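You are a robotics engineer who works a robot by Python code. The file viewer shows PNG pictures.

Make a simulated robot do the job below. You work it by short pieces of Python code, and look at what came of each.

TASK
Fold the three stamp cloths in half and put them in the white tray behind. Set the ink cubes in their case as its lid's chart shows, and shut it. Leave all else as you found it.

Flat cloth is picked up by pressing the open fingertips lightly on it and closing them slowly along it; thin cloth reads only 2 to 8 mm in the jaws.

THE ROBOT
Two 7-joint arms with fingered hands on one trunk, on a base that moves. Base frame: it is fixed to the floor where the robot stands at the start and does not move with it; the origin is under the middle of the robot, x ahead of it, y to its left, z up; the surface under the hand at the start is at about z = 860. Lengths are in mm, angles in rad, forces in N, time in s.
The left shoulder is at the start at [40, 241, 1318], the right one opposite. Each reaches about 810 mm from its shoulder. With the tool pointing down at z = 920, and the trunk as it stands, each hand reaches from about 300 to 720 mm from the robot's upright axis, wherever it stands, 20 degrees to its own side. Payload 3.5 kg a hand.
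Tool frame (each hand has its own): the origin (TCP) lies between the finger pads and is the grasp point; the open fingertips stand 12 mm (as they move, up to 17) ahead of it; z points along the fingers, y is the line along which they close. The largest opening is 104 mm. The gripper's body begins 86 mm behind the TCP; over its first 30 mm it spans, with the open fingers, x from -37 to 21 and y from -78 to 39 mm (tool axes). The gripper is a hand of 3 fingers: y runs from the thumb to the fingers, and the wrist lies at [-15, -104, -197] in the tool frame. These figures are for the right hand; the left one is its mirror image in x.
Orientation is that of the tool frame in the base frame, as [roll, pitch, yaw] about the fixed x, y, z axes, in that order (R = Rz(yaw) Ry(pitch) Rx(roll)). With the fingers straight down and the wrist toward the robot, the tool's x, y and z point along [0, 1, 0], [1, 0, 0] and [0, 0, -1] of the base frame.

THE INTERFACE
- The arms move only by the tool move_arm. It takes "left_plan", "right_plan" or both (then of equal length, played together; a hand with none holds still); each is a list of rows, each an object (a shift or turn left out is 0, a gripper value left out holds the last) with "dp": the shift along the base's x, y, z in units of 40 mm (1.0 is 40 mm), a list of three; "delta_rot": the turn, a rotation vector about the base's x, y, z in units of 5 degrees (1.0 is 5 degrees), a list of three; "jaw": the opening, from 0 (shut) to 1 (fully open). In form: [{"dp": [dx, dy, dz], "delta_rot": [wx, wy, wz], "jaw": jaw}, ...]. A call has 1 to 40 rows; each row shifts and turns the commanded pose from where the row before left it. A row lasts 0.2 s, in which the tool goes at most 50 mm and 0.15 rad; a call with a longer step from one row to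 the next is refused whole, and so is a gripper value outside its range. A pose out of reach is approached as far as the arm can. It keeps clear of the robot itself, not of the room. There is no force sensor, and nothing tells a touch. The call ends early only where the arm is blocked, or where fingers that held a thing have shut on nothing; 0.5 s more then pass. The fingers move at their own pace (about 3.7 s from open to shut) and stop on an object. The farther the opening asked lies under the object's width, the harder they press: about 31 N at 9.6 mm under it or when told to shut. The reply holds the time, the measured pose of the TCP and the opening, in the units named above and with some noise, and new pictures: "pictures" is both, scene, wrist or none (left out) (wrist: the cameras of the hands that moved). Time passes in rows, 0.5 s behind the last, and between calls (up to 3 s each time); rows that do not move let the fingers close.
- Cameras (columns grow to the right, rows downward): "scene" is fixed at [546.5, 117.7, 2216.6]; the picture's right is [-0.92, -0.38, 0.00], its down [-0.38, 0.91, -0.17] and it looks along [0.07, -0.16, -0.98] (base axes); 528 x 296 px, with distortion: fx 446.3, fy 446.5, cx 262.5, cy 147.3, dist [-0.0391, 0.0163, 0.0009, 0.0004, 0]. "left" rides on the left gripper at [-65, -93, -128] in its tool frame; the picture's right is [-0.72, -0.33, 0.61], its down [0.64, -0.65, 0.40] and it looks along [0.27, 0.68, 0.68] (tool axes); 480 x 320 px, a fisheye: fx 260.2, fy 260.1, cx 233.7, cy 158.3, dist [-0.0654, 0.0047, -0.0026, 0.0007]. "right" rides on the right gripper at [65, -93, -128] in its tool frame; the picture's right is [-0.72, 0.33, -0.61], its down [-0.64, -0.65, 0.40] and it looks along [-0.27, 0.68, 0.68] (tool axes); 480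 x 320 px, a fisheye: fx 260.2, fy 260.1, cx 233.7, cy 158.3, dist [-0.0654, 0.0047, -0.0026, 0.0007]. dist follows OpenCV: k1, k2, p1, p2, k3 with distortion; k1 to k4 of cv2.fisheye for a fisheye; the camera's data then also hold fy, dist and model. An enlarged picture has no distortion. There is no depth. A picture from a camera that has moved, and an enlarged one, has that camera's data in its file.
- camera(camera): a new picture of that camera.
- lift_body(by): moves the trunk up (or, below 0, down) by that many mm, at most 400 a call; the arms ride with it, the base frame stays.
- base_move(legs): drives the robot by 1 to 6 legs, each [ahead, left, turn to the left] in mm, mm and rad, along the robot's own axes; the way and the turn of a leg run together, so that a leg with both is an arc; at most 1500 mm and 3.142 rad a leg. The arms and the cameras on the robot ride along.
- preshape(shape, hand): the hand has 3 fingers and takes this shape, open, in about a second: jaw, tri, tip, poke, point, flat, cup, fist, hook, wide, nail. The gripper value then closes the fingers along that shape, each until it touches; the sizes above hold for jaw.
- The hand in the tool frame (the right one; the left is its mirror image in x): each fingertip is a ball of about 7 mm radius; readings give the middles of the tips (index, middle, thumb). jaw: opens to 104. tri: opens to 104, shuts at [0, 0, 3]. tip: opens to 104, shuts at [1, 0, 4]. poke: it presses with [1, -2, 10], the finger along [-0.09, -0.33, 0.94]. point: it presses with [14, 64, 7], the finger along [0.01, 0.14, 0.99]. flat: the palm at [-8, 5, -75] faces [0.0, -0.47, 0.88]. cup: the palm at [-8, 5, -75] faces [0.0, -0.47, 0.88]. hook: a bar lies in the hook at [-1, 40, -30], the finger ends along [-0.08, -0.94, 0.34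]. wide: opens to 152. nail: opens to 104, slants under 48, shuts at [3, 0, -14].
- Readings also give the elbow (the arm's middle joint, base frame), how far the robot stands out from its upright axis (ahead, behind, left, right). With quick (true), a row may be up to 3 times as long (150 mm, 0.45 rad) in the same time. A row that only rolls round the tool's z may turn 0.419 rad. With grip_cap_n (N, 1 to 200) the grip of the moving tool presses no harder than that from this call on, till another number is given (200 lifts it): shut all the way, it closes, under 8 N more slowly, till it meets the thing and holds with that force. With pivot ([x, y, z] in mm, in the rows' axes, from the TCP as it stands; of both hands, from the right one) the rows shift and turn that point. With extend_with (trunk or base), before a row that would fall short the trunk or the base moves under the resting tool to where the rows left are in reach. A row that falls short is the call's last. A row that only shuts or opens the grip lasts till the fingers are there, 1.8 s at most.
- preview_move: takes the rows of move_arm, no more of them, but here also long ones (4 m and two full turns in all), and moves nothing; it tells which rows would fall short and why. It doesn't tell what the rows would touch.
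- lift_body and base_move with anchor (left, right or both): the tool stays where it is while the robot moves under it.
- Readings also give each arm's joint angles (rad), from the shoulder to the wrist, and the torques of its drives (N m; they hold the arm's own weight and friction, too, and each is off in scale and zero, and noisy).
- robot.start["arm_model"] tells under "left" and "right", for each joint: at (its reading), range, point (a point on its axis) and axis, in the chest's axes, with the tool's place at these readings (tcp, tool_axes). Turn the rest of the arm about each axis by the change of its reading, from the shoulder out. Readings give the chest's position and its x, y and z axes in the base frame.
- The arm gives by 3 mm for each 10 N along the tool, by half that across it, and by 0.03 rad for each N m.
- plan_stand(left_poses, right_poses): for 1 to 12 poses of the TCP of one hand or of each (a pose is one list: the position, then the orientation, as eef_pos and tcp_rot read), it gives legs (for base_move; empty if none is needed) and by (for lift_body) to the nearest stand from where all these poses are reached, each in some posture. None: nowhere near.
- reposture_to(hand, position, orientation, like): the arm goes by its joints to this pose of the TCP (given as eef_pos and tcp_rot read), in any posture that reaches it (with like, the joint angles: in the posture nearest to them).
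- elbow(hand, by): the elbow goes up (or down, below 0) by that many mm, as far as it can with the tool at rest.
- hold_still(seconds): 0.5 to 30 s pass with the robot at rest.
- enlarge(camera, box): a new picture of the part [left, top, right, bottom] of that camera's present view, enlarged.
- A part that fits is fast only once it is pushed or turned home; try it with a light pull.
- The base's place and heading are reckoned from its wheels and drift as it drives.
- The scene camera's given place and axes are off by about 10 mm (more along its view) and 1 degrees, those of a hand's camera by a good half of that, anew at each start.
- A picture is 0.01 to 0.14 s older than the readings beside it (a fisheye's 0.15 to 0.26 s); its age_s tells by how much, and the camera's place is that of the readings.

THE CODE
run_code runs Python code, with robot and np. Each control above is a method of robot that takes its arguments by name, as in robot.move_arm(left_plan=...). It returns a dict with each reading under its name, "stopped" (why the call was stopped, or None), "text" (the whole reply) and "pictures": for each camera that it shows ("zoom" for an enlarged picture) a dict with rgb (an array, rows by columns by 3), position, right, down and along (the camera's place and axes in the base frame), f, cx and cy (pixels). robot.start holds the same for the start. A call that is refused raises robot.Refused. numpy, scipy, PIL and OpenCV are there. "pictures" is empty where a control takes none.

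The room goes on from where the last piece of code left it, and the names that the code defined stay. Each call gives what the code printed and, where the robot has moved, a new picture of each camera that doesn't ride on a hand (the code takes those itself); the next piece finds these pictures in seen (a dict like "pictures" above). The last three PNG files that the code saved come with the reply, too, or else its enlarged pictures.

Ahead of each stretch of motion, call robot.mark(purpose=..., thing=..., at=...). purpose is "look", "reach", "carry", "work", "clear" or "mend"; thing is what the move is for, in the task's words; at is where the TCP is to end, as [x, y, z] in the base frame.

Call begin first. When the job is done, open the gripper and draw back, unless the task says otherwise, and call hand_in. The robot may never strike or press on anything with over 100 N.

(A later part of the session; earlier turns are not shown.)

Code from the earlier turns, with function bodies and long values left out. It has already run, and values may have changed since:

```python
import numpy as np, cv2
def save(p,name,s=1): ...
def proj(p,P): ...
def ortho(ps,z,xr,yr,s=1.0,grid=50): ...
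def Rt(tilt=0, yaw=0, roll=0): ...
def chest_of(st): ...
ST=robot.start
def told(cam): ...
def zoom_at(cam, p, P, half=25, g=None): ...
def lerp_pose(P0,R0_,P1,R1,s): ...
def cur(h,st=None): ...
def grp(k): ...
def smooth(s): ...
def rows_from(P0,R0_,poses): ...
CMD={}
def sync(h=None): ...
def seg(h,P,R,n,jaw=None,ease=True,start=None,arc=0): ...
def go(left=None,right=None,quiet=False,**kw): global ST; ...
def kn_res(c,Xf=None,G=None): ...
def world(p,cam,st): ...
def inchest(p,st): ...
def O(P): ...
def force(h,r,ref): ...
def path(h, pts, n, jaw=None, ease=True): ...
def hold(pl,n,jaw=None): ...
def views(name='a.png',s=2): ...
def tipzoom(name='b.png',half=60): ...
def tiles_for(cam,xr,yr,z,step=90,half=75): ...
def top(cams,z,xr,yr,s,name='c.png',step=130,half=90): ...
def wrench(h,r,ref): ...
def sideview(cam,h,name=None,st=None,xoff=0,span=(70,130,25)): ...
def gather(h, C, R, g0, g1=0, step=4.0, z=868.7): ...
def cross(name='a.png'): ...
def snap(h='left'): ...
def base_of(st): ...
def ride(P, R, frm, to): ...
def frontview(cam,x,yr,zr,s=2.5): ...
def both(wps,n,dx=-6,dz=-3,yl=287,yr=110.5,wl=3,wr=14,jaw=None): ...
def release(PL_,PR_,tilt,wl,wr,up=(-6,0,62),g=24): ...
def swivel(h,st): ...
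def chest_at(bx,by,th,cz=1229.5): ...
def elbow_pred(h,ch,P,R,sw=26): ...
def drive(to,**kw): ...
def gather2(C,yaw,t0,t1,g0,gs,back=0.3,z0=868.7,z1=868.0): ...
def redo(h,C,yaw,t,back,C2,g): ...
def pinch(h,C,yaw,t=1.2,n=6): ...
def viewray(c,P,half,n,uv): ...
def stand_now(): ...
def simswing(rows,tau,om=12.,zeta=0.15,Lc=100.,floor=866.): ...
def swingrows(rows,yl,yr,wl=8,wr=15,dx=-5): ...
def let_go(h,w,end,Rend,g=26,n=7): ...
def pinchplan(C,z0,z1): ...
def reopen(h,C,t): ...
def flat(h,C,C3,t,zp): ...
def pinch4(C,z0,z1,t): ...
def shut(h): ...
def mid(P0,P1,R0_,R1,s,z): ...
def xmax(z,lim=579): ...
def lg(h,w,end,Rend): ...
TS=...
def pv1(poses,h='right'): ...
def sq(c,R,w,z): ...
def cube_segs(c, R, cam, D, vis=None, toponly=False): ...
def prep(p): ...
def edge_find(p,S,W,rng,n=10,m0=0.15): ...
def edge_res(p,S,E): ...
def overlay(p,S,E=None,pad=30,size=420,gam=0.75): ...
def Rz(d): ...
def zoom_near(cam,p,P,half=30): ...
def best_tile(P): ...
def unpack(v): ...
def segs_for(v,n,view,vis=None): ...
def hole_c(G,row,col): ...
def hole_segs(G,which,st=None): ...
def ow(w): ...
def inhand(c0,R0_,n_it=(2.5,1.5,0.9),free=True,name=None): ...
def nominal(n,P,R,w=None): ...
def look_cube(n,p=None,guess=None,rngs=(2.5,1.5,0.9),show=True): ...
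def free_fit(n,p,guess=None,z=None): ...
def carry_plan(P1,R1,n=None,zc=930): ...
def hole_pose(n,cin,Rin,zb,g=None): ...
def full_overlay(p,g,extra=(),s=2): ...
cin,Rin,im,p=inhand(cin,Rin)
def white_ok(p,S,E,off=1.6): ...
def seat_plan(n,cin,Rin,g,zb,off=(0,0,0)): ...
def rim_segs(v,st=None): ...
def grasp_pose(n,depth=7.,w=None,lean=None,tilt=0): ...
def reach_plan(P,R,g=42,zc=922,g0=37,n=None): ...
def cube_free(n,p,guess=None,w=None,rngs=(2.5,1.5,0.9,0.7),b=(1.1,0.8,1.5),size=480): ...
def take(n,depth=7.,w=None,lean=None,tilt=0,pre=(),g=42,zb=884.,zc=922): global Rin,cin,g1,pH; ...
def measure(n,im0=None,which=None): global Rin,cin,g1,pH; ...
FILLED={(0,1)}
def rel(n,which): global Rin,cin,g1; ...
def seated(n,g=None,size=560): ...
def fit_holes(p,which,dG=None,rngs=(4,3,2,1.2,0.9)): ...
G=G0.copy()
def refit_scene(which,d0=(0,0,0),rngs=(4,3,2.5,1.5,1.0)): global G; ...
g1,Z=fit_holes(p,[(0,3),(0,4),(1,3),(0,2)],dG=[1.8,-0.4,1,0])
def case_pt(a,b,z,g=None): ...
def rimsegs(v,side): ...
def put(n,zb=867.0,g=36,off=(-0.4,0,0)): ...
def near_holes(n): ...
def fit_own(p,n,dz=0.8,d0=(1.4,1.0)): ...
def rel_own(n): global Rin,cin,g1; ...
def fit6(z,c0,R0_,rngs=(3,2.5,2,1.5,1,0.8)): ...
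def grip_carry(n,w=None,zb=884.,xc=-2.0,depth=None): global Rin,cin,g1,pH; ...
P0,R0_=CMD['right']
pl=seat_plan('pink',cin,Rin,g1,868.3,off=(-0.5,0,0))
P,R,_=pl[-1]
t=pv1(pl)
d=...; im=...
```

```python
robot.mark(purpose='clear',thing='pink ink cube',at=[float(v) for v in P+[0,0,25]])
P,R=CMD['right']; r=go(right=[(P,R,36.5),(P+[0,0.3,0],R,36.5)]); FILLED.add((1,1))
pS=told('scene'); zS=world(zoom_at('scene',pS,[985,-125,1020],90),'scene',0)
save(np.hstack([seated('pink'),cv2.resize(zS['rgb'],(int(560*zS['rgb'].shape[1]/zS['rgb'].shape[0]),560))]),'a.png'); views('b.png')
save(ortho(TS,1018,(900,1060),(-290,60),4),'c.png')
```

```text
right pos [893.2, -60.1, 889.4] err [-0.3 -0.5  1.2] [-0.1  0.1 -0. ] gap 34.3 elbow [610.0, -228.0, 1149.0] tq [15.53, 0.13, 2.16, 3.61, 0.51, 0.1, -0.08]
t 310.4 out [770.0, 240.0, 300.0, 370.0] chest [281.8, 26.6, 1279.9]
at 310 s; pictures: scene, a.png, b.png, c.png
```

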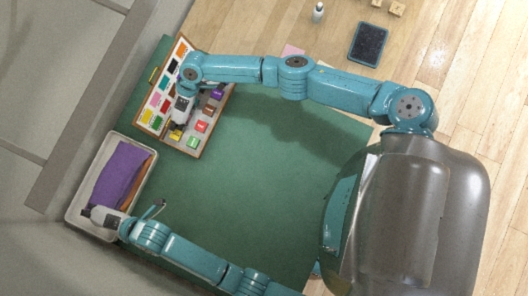

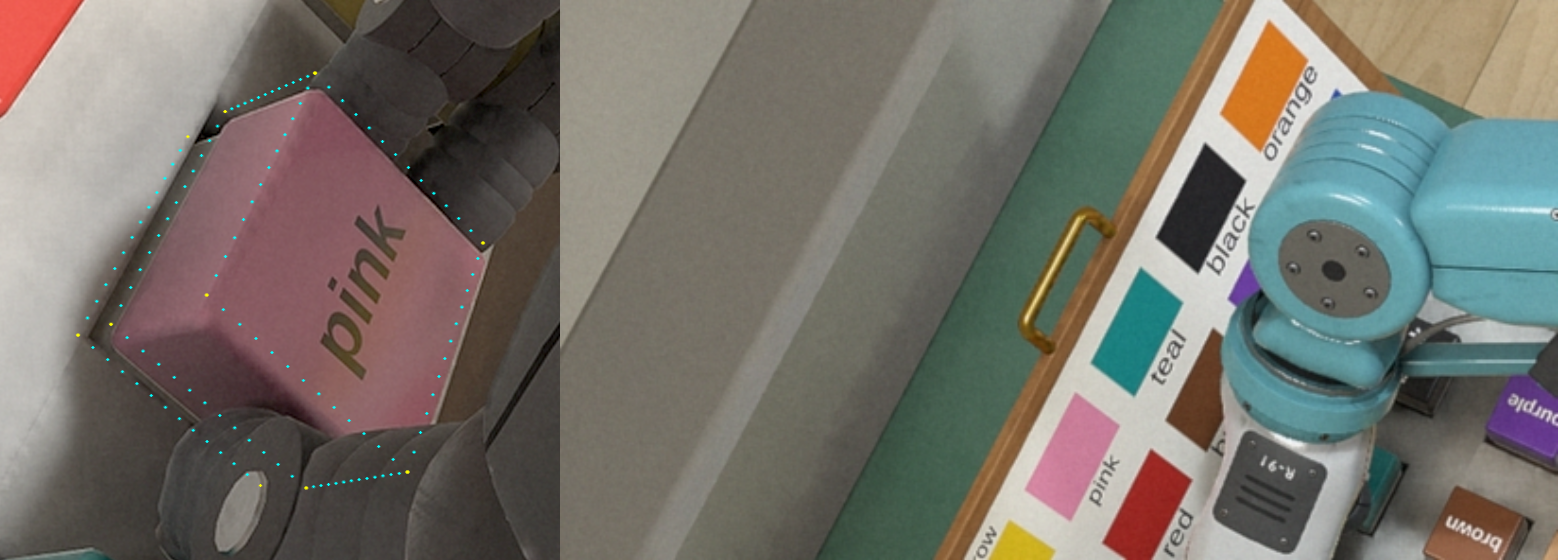

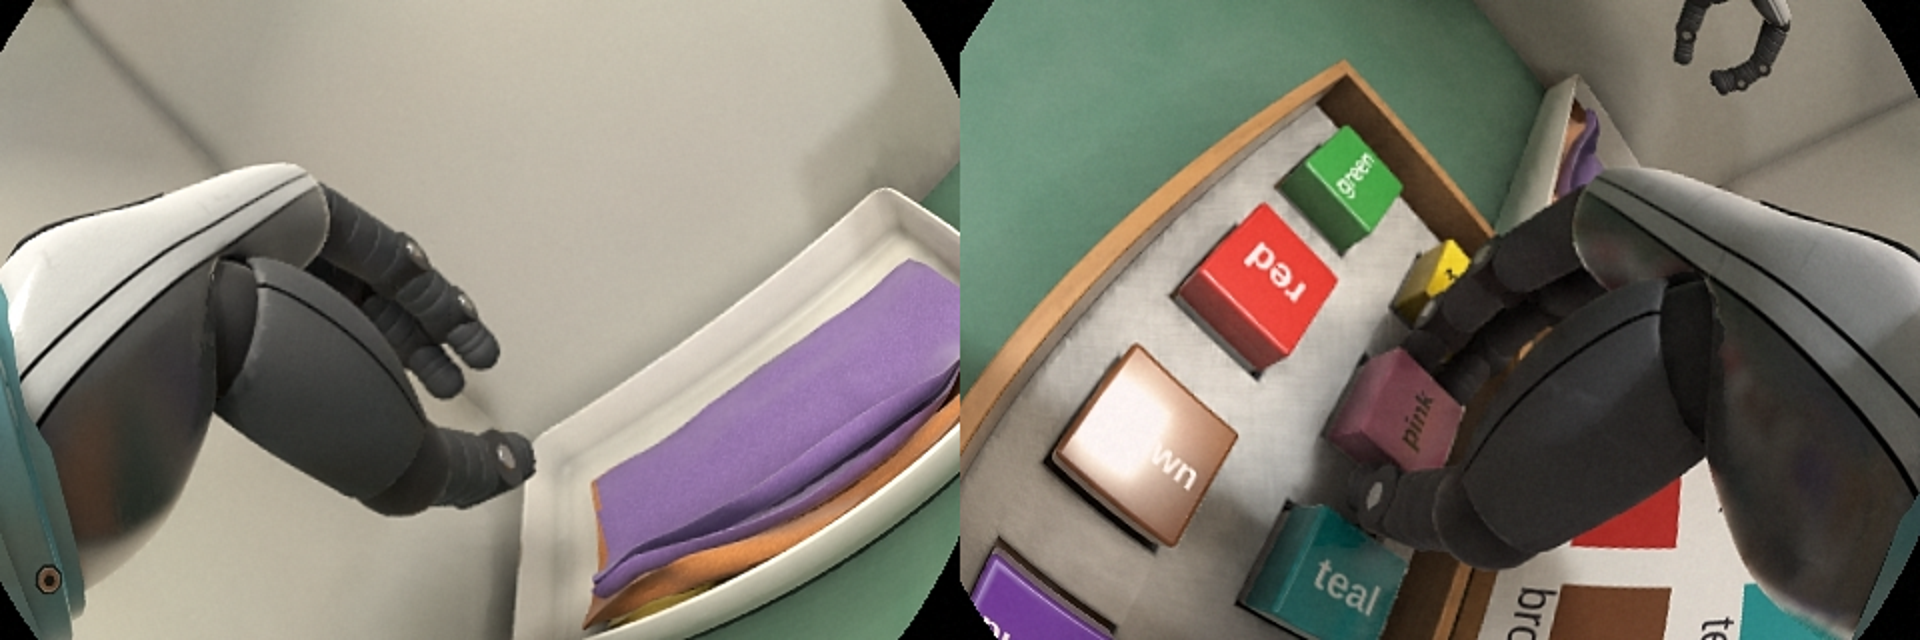

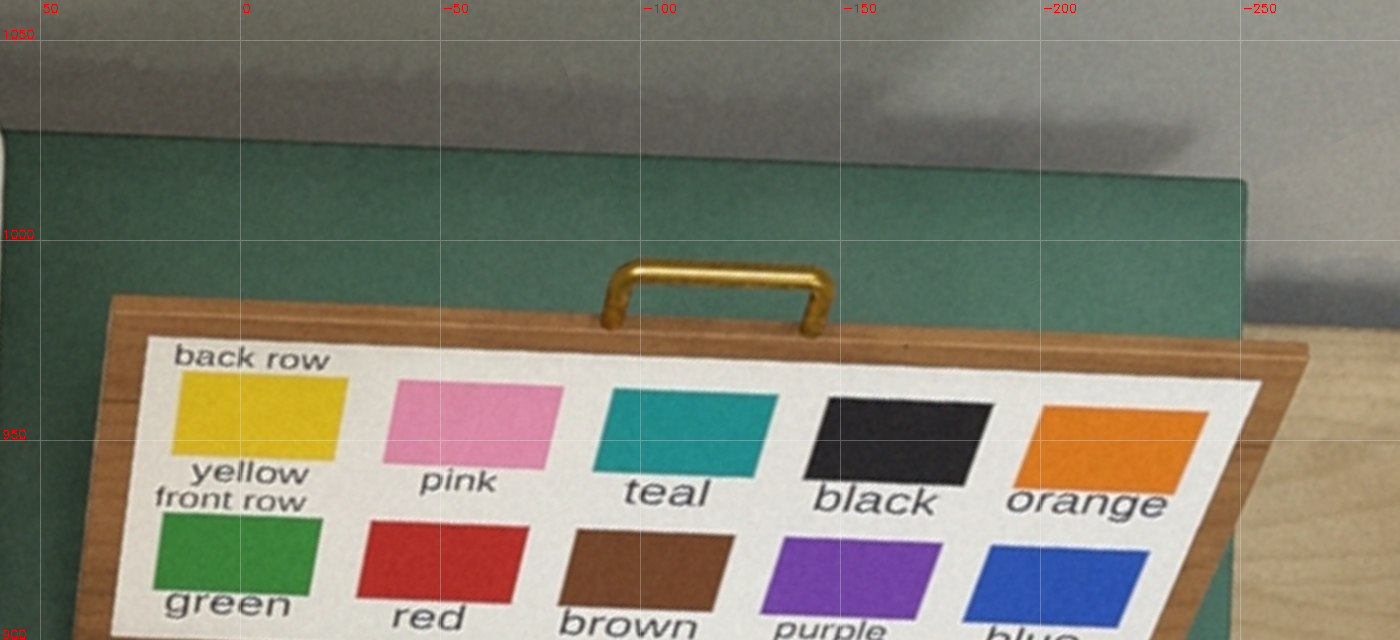

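```python
print(ST['right_fingertips'])
HZ=893.5; TH0=111.8; LB=151.
def bar_at(th,g=None,L=None,hz=None):
    g=G if g is None else g; t=np.radians(th); L=LB if L is None else L
    return O(case_pt(66-L*np.cos(t)+3*np.sin(t),0,(HZ if hz is None else hz)+L*np.sin(t)+3*np.cos(t),g))
wy=ow(G[2]); B=bar_at(TH0); print(B)
P0,R0_=CMD['right']; r=go(right=[(P0+[0,-0.4,0.5],R0_,39)],quiet=True); print(r['right_fingertips'])
Rg=Rt(8,wy); Pg=B-Rg@np.array([-2.5,0.5,2.2]); Pa=Pg-Rg[:,2]*26+[0,0,2]
pl=path('right',[(P0+[-2,0,24],R0_),(P0+[-14,-10,70],Rt(1,72,-7)),(np.array([890,-100,1040.]),Rt(8,18,-2)),(Pa+[-25,2,7],Rt(8,wy+2)),(Pa,Rg)],20)
pl=[(q[0],q[1],39 if i<4 else 34) for i,q in enumerate(pl)]
print([q[0].round().tolist() for q in pl]); t=pv1(pl); print(t)
if t.startswith('every'):
    robot.mark(purpose='reach',thing="the case's lid handle",at=[float(v) for v in Pg])
    r=go(right=pl); views('b.png'); top(['right','scene'],890.5,(780,940),(-290,50),2.5,'a.png',step=85,half=60)
```

```text
[[5.5, 22.6, 4.6], [-11.4, 24.3, 2.4], [-0.1, -22.6, 1.8]]
[ 987.66522912 -116.77444208 1032.58725635]
[[6.2, 23.3, 4.1], [-11.0, 26.1, 3.0], [0.2, -24.3, 1.8]]
[[893.0, -60.0, 893.0], [892.0, -60.0, 904.0], [891.0, -60.0, 917.0], [887.0, -61.0, 930.0], [883.0, -65.0, 943.0], [880.0, -69.0, 956.0], [880.0, -73.0, 969.0], [880.0, -78.0, 983.0], [881.0, -83.0, 997.0], [883.0, -88.0, 1010.0], [885.0, -93.0, 1023.0], [888.0, -97.0, 1034.0], [892.0, -101.0, 1044.0], [906.0, -105.0, 1054.0], [925.0, -108.0, 1063.0], [944.0, -111.0, 1068.0], [959.0, -112.0, 1069.0], [972.0, -113.0, 1067.0], [980.0, -114.0, 1064.0], [983.0, -114.0, 1062.0]]
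every row is in reach
right 
Traceback (most recent call last):
  File "code147", line 14, in <module>
    r=go(right=pl); views('b.png'); top(['right','scene'],890.5,(780,940),(-290,50),2.5,'a.png',step=85,half=60)
  File "code21", line 18, in go
    r=robot.move_arm(**a,**kw); ST=r; LOG.append(r)
Refused: row 9 steps farther than a row can; nothing moved
at 311 s; pictures: scene
```

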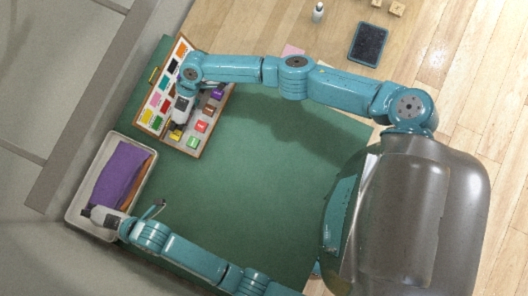

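```python
P0,R0_=CMD['right']
pl=path('right',[(P0+[-2,0,24],R0_),(P0+[-14,-10,70],Rt(1,70,-7)),(np.array([890,-100,1040.]),Rt(8,22,-2)),(Pa+[-25,2,7],Rt(8,wy+3)),(Pa,Rg)],24)
pl=[(q[0],q[1],39 if i<5 else 34) for i,q in enumerate(pl)]
print(max(np.linalg.norm(q['delta_rot'])*5 for q in rows_from(*CMD['right'],pl)))
r=go(right=pl); views('b.png'); top(['right','scene'],890.5,(780,940),(-290,50),2.5,'a.png',step=85,half=60)
```

```text
7.497211975619611
right pos [983.5, -114.0, 1063.5] err [0.2 0.2 1.1] [ 0.4 -0.1  0.1] gap 35.1 elbow [618.0, -269.0, 1184.0] tq [16.51, 0.17, 3.53, 3.16, -0.25, 0.76, -0.06]
t 316.4 out [770.0, 240.0, 300.0, 420.0] chest [281.9, 26.5, 1279.7]
at 316 s; pictures: scene, b.png, a.png
```

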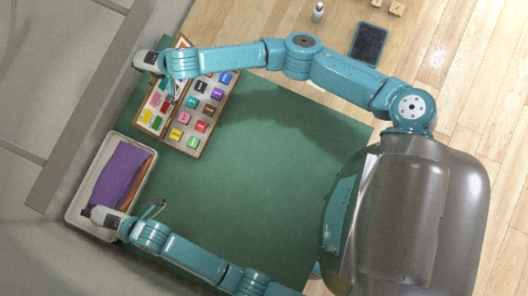

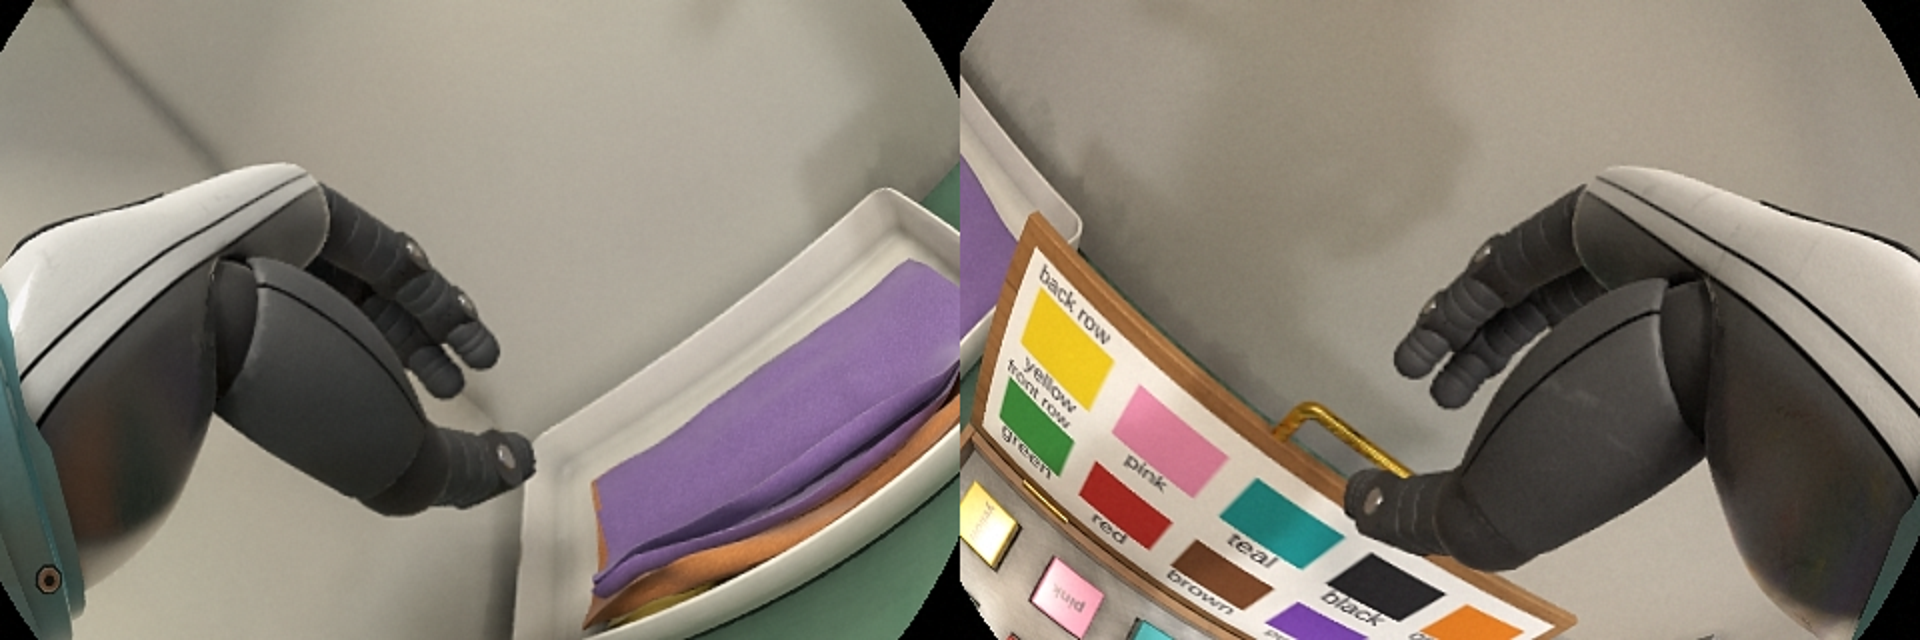

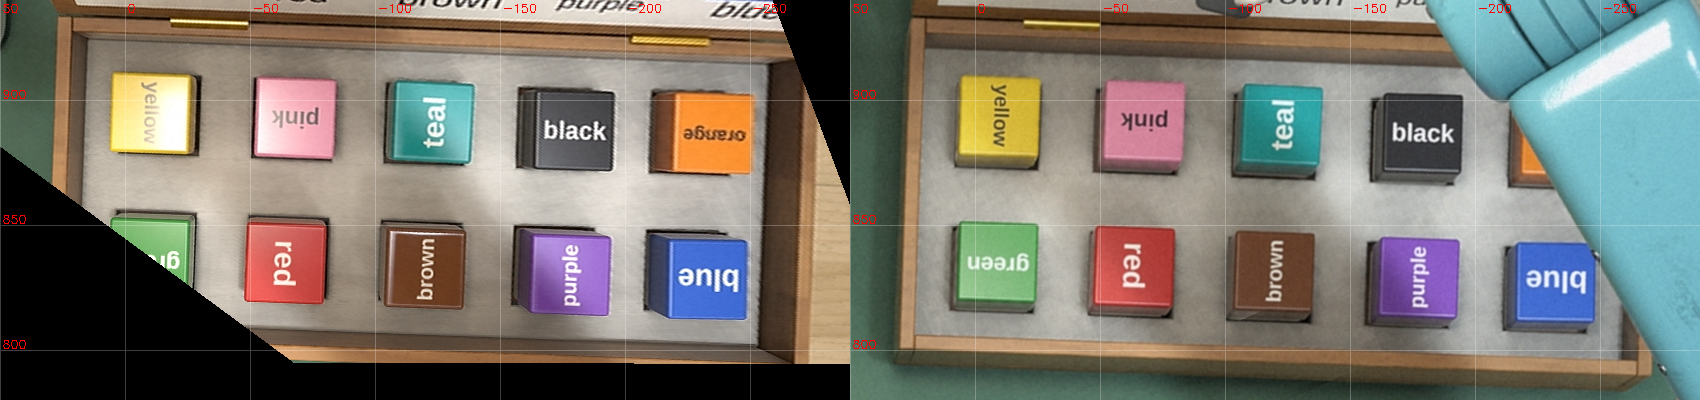

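```python
p=told('right')
def lid_pt(th,L,n,b,g=None):
    t=np.radians(th); return case_pt(66-L*np.cos(t)+n*np.sin(t),b,HZ+L*np.sin(t)+n*np.cos(t),g)
def lid_segs(th,f=O):
    q=lambda *a:f(lid_pt(th,*a))
    return [(q(LB,3,-20),q(LB,3,20)),(q(132,3,25),q(146,3,25)),(q(132,3,-25),q(146,3,-25)),(q(132,0,-45),q(132,0,45)),(q(132,6,-45),q(132,6,45))]
zb_=zoom_near('right',p,B,50); zh=zoom_near('right',p,O(case_pt(66,90,HZ)),40); zc2=zoom_near('right',p,O(lid_pt(TH0,132,0,150)),40)
ims=[overlay(zb_,lid_segs(TH0),size=560),overlay(zS,lid_segs(TH0,f=lambda x:x),size=560),overlay(zh,[(O(case_pt(66,60,HZ)),O(case_pt(66,120,HZ))),(O(case_pt(60,60,HZ)),O(case_pt(60,120,HZ)))],size=560)]
save(np.hstack(ims),'a.png')
```

```text
at 316 s; pictures: a.png
```

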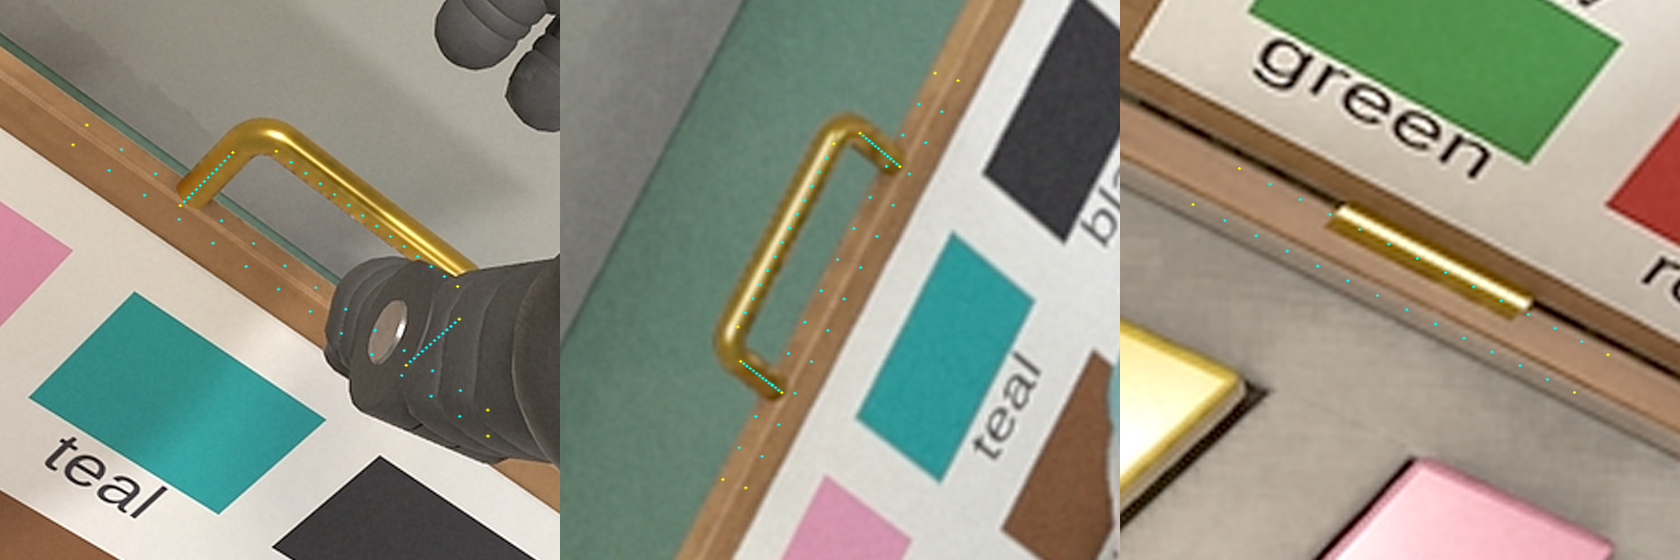

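```python
LB=152.5; bias=np.array([1.3,0.5,0.6]); gin=np.array([-2.5,1.2,2.0])
def lid_pose(th):
    t=8+(TH0-th)/TH0*37; R=Rt(t,wy); return bar_at(th)+bias-R@gin,R
Pg,Rg=lid_pose(TH0); Pg=Pg-[0,0,1.0]; print(Pg)
pl=seg('right',Pg,Rg,5); pl=[(q[0],q[1],j) for q,j in zip(pl,(32,28,24,22,20))]+[(Pg,Rg,15),(Pg,Rg,10),(Pg,Rg,5),(Pg,Rg,0),(Pg,Rg,0)]
r=go(right=pl,grip_cap_n=8); print(r['right_fingertips']); REF=r
p=told('right'); z=zoom_near('right',p,bar_at(TH0),40); save(overlay(z,lid_segs(TH0,f=lambda x:O(x)+bias),size=700),'a.png')
```

```text
[ 988.11954219 -113.7520989  1035.39351351]
right pos [987.0, -113.2, 1036.2] err [-1.1  0.6  0.8] [ 0.4 -0.1  0.1] gap 10.1 elbow [616.0, -264.0, 1174.0] tq [17.87, 0.75, 3.67, 3.7, -0.54, 1.22, -0.03]
t 320.4 out [770.0, 240.0, 300.0, 410.0] chest [281.7, 26.6, 1279.7]
[[5.8, 8.2, 1.5], [-10.2, 8.8, 2.6], [0.1, -8.5, 2.6]]
at 320 s; pictures: scene, a.png
```

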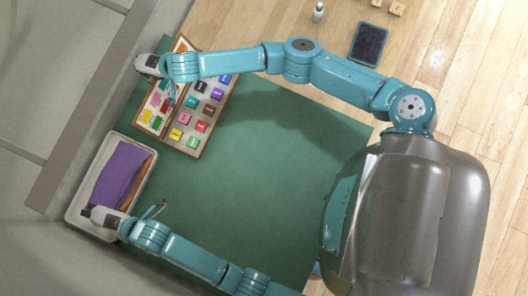

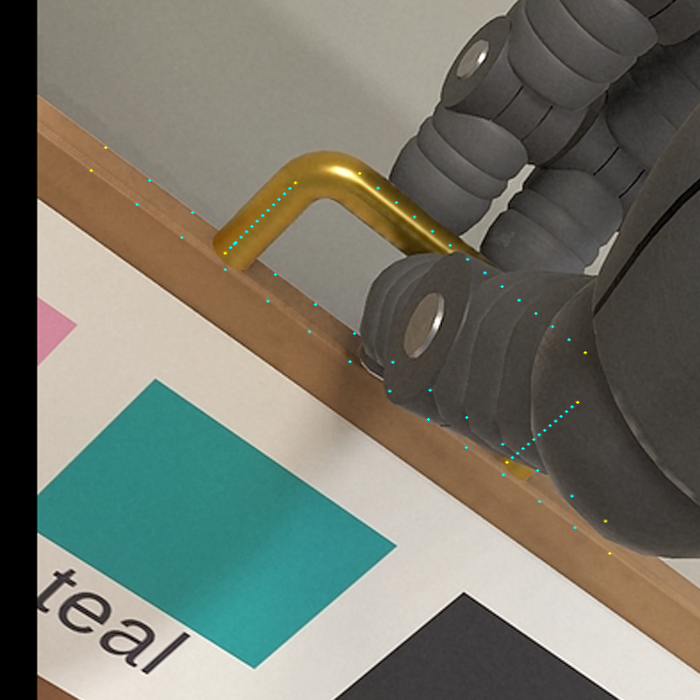

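```python
robot.mark(purpose='work',thing="the case's lid",at=[float(v) for v in lid_pose(0)[0]])
ths=[110,106,101,95,88,81,74,67,60,54,50]
pl=[(lid_pose(t)[0]-[0,0,0.8],lid_pose(t)[1],None) for t in ths]
full=pl+[(lid_pose(t)[0],lid_pose(t)[1],None) for t in (42,34,26,18,10,5,0)]
t=pv1(full); print(t)
if t.startswith('every'):
    r=go(right=pl); print(r['right_fingertips'])
    p=told('right'); z=zoom_near('right',p,bar_at(50),40); save(overlay(z,lid_segs(50,f=lambda x:O(x)+bias),size=600),'a.png'); save(p,'b.png',2)
```

```text
every row is in reach
right 
right pos [831.0, -108.9, 1017.3] err [-1.5  0.9  4.1] [ 0.2 -0.3 -0. ] gap 5.5 elbow [523.0, -368.0, 1100.0] tq [8.33, 3.41, 3.53, 2.49, -0.45, 0.11, 0.0]
t 323.1 out [770.0, 240.0, 300.0, 500.0] chest [281.2, 26.6, 1279.8]
[[5.2, 8.0, 2.8], [-10.7, 8.5, 3.0], [-0.3, -7.6, 1.5]]
at 323 s; pictures: scene, a.png, b.png
```

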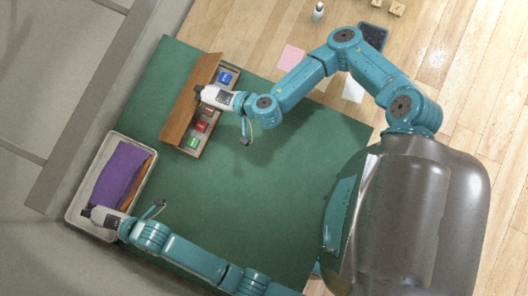

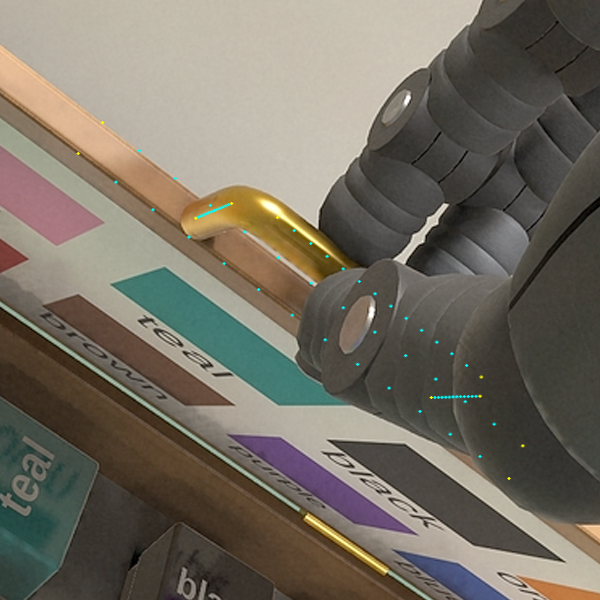

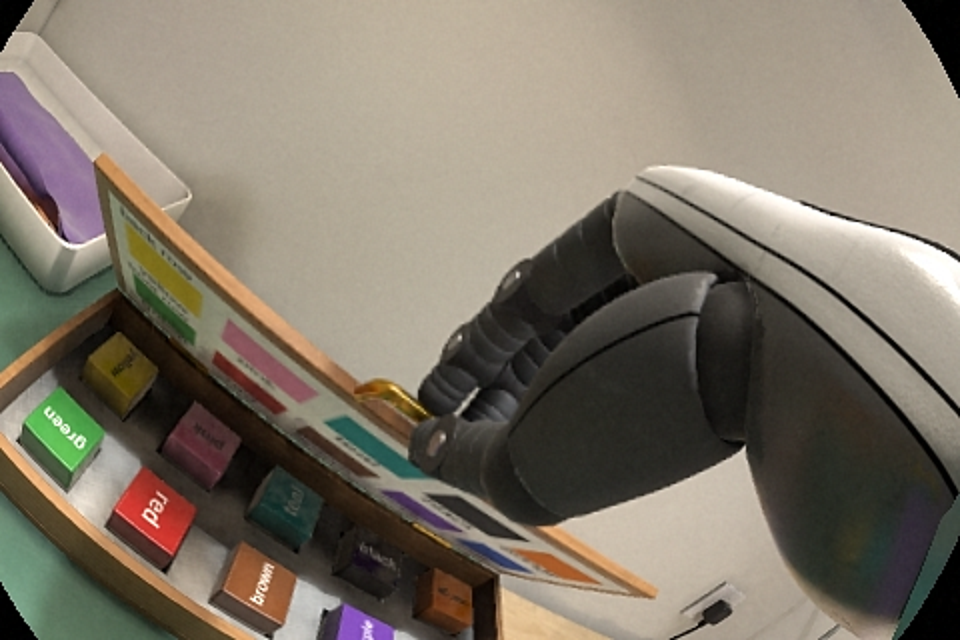

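```python
Pm,Rm=cur('right'); z=zoom_near('right',p,Pm+[0,8,-5],26); im=(255*(z['rgb']/255.)**0.6).astype(np.uint8); im=cv2.resize(im,None,fx=2,fy=2,interpolation=cv2.INTER_CUBIC)
for t_ in ST['right_fingertips']:
    q=proj(z,Pm+Rm@np.array(t_))*2; rad=2*7*z['f']/np.linalg.norm(Pm-z['position']); cv2.circle(im,(int(q[0]),int(q[1])),int(rad),(255,255,0),1)
for yy,zz,col in ((0.5,2,(0,255,255)),(0.5,7,(255,0,0)),(0.5,12,(0,255,0))):
    for xx in range(0,26,2):
        q=proj(z,Pm+Rm@np.array([xx,yy,zz]))*2; cv2.circle(im,(int(q[0]),int(q[1])),2,col,-1)
save(im,'a.png'); top(['scene'],893.5,(760,960),(-300,60),3,'b.png'); print(Rm.T@(bar_at(50)+bias-Pm),case_pt(-66,150,0),case_pt(66,150,0))
```

```text
[-3.36337919  0.94073081  5.58340089] [800.3140451   30.69120847   0.        ] [932.22313698  25.79309882   0.        ]
at 323 s; pictures: a.png, b.png
```

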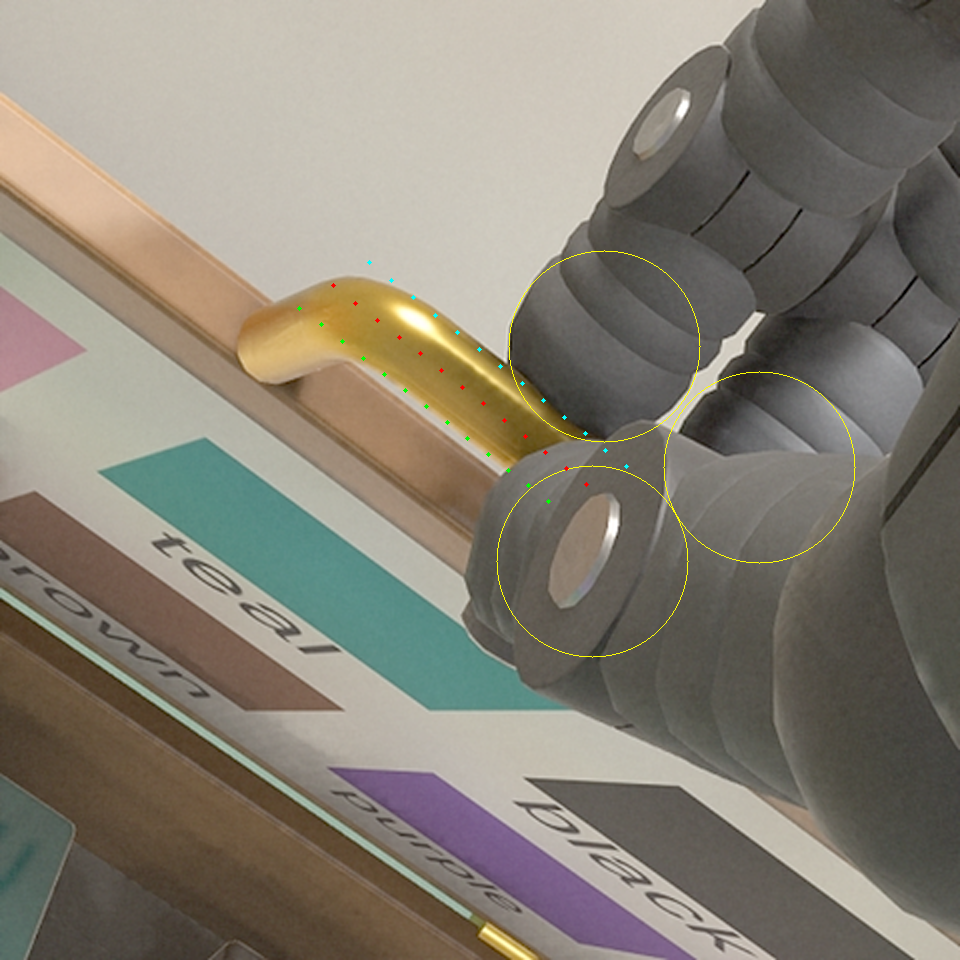

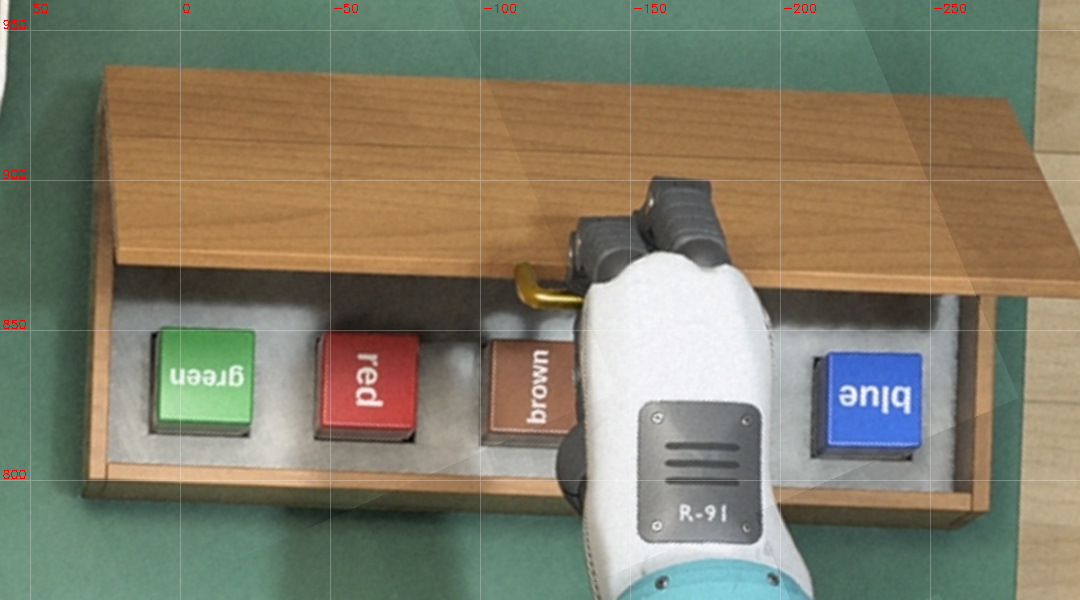

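```python
gin=np.array([-2.5,1.2,0.3])
def lid_pose(th):
    t=28.5+(50-th)/50*21.5; R=Rt(t,wy); return bar_at(th)+bias-R@gin+[0.8,0,-0.8],R
P,R=CMD['right']; P5,R5=lid_pose(50)
pl=[((P+P5)/2,R,9),(P5,R5,9),(P5,R5,9)]
r=go(right=pl); print(r['right_fingertips'])
def barview():
    p=told('right'); Pm,Rm=cur('right'); z=zoom_near('right',p,Pm+[0,8,-5],30); im=(255*(z['rgb']/255.)**0.6).astype(np.uint8); im=cv2.resize(im,None,fx=1.4,fy=1.4,interpolation=cv2.INTER_CUBIC)
    for yy,zz,col in ((0.5,-3,(255,255,0)),(0.5,2,(0,255,255)),(0.5,7,(255,0,0))):
        for xx in range(0,26,2):
            q=proj(z,Pm+Rm@np.array([xx,yy,zz]))*1.4; cv2.circle(im,(int(q[0]),int(q[1])),2,col,-1)
    return im
im1=barview()
if abs(r['right_eef_pos'][2]-P5[2])<2.6:
    pl=[(*lid_pose(t),None) for t in (47,42,36,30,24,18,13,9,7)]
    r=go(right=pl); print(r['right_fingertips'])
save(np.hstack([im1,barview()]),'a.png'); save(told('right'),'b.png',2)
```

```text
right pos [833.6, -109.7, 1013.2] err [-0.5  0.1  1.5] [ 0.1 -0.  -0.2] gap 8.1 elbow [523.0, -368.0, 1100.0] tq [9.96, 2.25, 3.87, 3.2, -0.74, 0.55, -0.02]
t 324.0 out [770.0, 240.0, 300.0, 500.0] chest [281.7, 26.6, 1279.7]
[[6.5, 9.5, 3.1], [-11.0, 10.0, 3.0], [0.1, -10.3, 2.8]]
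right pos [778.5, -108.2, 915.1] err [-0.5  0.2  0.9] [ 0.1 -0.1  0.4] gap 9.9 elbow [451.0, -366.0, 1046.0] tq [7.12, 2.24, 2.95, 4.26, -0.74, -0.5, -0.07]
t 326.2 out [770.0, 240.0, 300.0, 480.0] chest [281.9, 26.5, 1279.9]
[[6.5, 9.5, 3.1], [-11.0, 10.0, 3.0], [-0.4, -8.7, 1.9]]
at 326 s; pictures: scene, a.png, b.png
```

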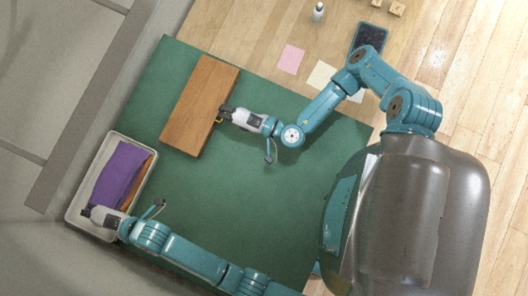

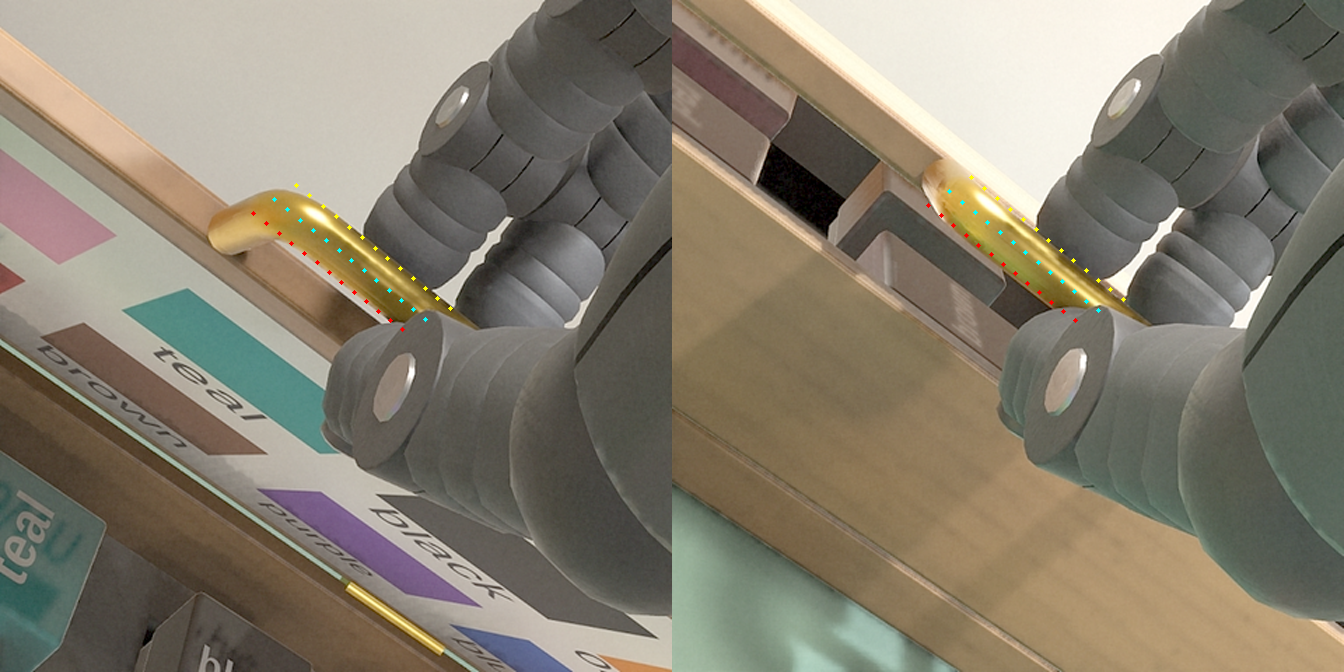

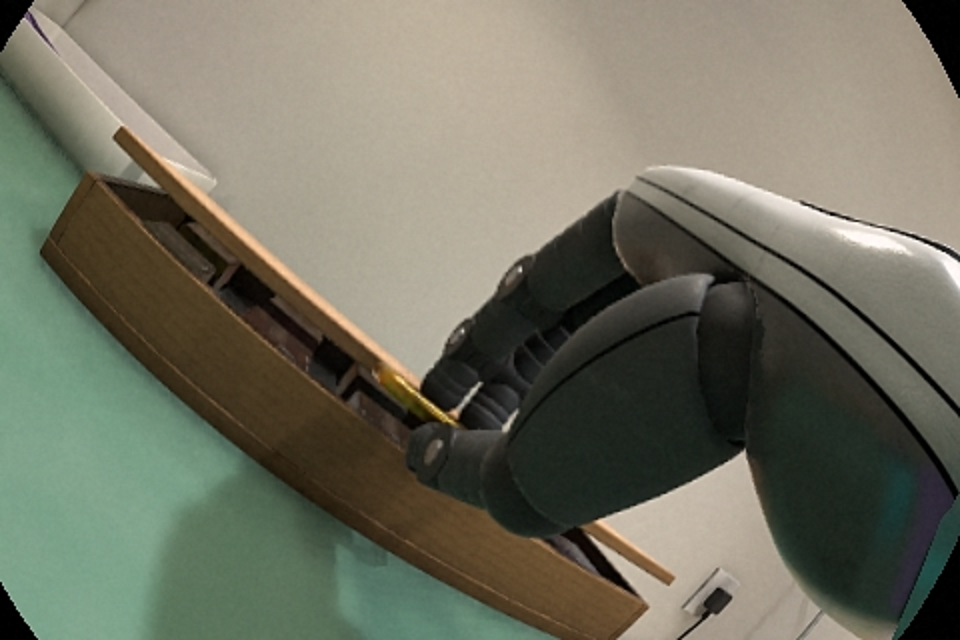

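```python
pl=[(*lid_pose(t),None) for t in (5,2.8,1.0,0,-0.7,-0.9)]
r=go(right=pl); print(r['right_fingertips'])
p=told('right'); z1=zoom_near('right',p,O(case_pt(-66,145,893)),30); z2=zoom_near('right',p,O(case_pt(-66,-145,893)),30); z3=zoom_near('right',p,O(case_pt(-66,30,893)),30)
save(np.hstack([z1['rgb'],z3['rgb'],z2['rgb']]),'a.png'); save(p,'b.png',2)
```

```text
right pos [778.7, -108.4, 895.6] err [ 1.2 -0.   2.4] [ 0.2  0.1 -0. ] gap 8.8 elbow [446.0, -355.0, 1037.0] tq [3.66, 1.69, 1.28, 3.72, -0.09, 0.13, -0.08]
t 327.9 out [770.0, 240.0, 300.0, 480.0] chest [282.1, 26.6, 1279.9]
[[5.9, 10.1, 4.0], [-11.0, 10.1, 3.9], [-0.4, -8.7, 1.9]]
at 328 s; pictures: scene, a.png, b.png
```

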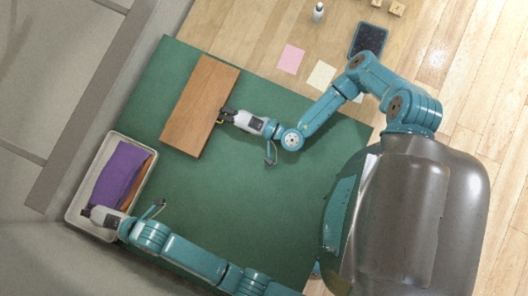

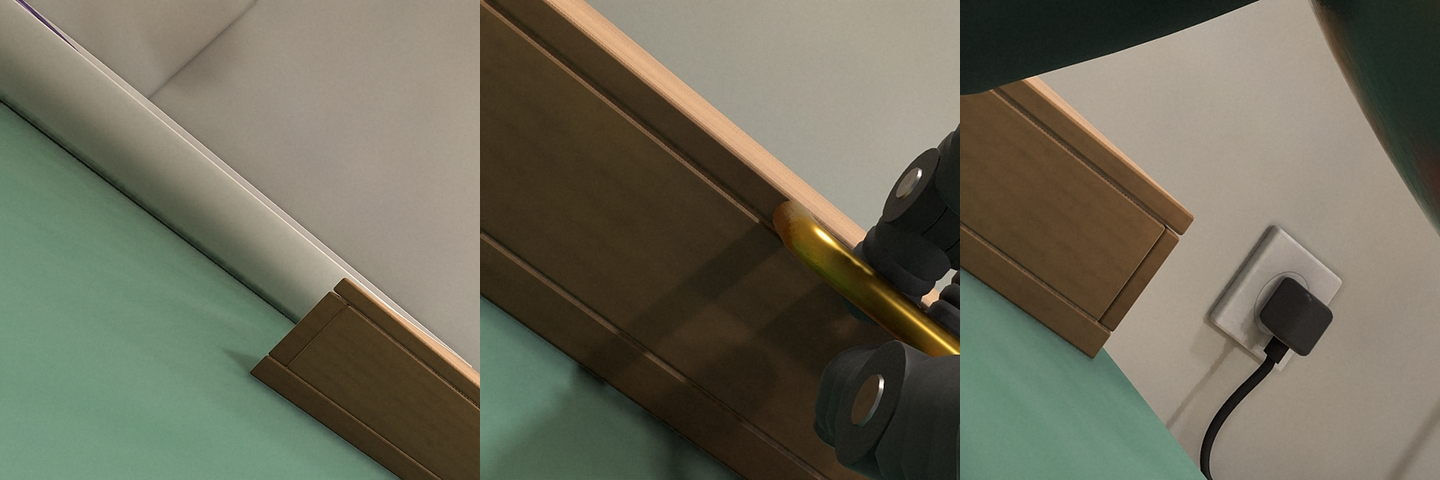

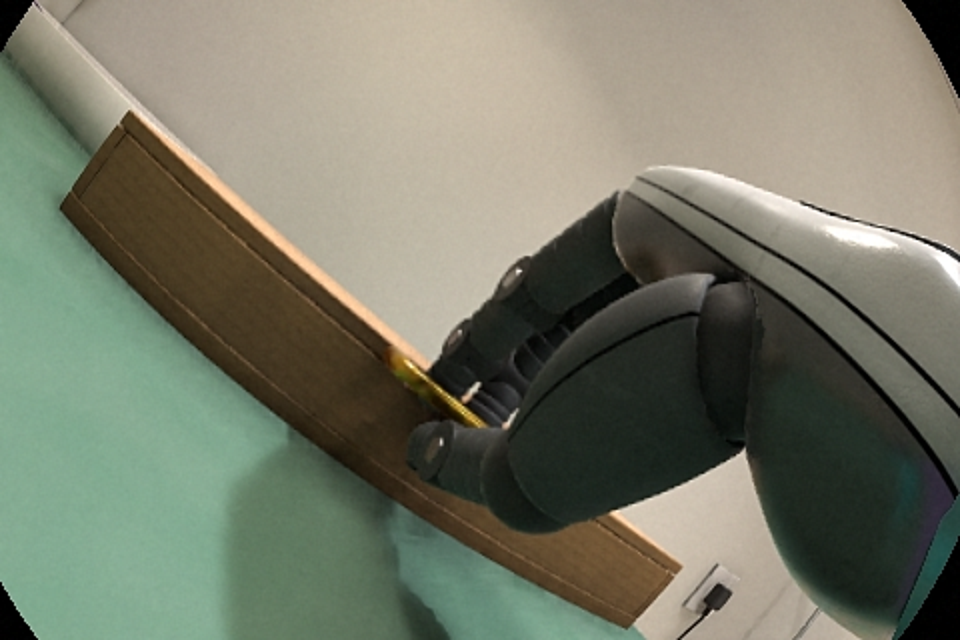

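```python
P,R=CMD['right']; ch=chest_of(ST); sync('left'); print(swivel('left',ST),swivel('right',ST))
pr=[(P+[-1,0,3],R,14),(P+[-4,0,6],R,22),(P+[-10,0,12],R,28)]
Q=pr[-1][0]; Pe=np.array([690,-135,1005.]); Re=Rt(35,wy+6)
for i in range(1,10):
    s_=smooth(i/9); pp,rr=lerp_pose(Q,R,Pe,Re,s_); pr.append((pp,rr,60))
Le=np.array([790,215,1040.]); pl=seg('left',Le,Rt(33,4),12,jaw=60)
sw=swivel('left',ST)[2]; ep=[elbow_pred('left',ch,q[0],q[1],sw+8)[1] for q in pl]; print(ep[::3],ep[-1])
t=robot.preview_move(left_plan=rows_from(*CMD['left'],pl),right_plan=rows_from(*CMD['right'],pr))['text']; print(t[:60])
if t.startswith('every') and max(e[1] for e in ep)<330:
    robot.mark(purpose='clear',thing="the case's lid",at=[float(v) for v in Pe])
    r=go(pl,pr)
views('b.png'); top(['scene'],885,(760,1130),(-310,390),2,'a.png')
```

```text
(522, 130, 12) (414, 205, 60)
[array([ 496.,  313., 1086.]), array([ 466.,  319., 1056.]), array([ 424.,  325., 1025.]), array([ 391.,  328., 1008.])] [ 383.  329. 1005.]
every row is in reach
left fingertips at the last pose, as n
!! t: 329.9
left_eef_pos: [866.0, 240.9, 1029.9]
left_tcp_rot: [2.604, 0.0, 1.67]
left_finger_gap: 59.0
left_shape: jaw
left_fingertips: [[-6.5, 37.3, 3.9], [11.7, 37.1, 4.5], [-0.3, -37.9, 2.8]]
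left_joint angles: [0.651, 0.229, -0.546, 1.679, -0.117, -1.026, 0.616]
left_joint torques: [10.46, 3.85, 3.48, 4.21, -0.45, 0.52, 0.0]
left_elbow: [439.0, 348.0, 1042.0]
right_eef_pos: [743.4, -118.0, 936.6]
right_tcp_rot: [2.346, -0.002, 1.58]
right_finger_gap: 58.5
right_shape: jaw
right_fingertips: [[6.1, 36.7, 3.8], [-10.7, 36.4, 4.4], [-0.4, -38.1, 3.2]]
right_joint angles: [0.353, 0.792, -1.147, 2.07, -0.911, -1.269, 1.665]
right_joint torques: [5.42, 3.98, 2.84, 4.34, -0.79, -0.24, -0.02]
right_elbow: [439.0, -392.0, 1060.0]
left joints allow a turn about the tool's z of: [2.618, -2.443]
right joints allow a turn about the tool's z of: [2.269, -5.585]
trunk travel left (down, up): [-373.0, 381.0]
robot x, y, heading: [250.6, 23.4, 0.149]
stands out: [690.0, 240.0, 360.0, 510.0]
chest position: [282.0, 24.3, 1279.4]
chest axes: [[0.9863, 0.1466, -0.0759], [-0.1469, 0.9891, 0.0019], [0.0754, 0.0093, 0.9971]]
stopped in row 8 (left hand): the arm was blocked; the commanded pose is now the measured one
left pos [866.0, 240.9, 1029.9] err [0. 0. 0.] [0. 0. 0.] gap 59.0 elbow [439.0, 348.0, 1042.0] tq [10.46, 3.85, 3.48, 4.21, -0.45, 0.52, 0.0]
right pos [743.4, -118.0, 936.6] err [0. 0. 0.] [0. 0. 0.] gap 58.5 elbow [439.0, -392.0, 1060.0] tq [5.42, 3.98, 2.84, 4.34, -0.79, -0.24, -0.02]
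t 329.9 out [690.0, 240.0, 360.0, 510.0] chest [282.0, 24.3, 1279.4]
at 330 s; pictures: scene, b.png, a.png
```

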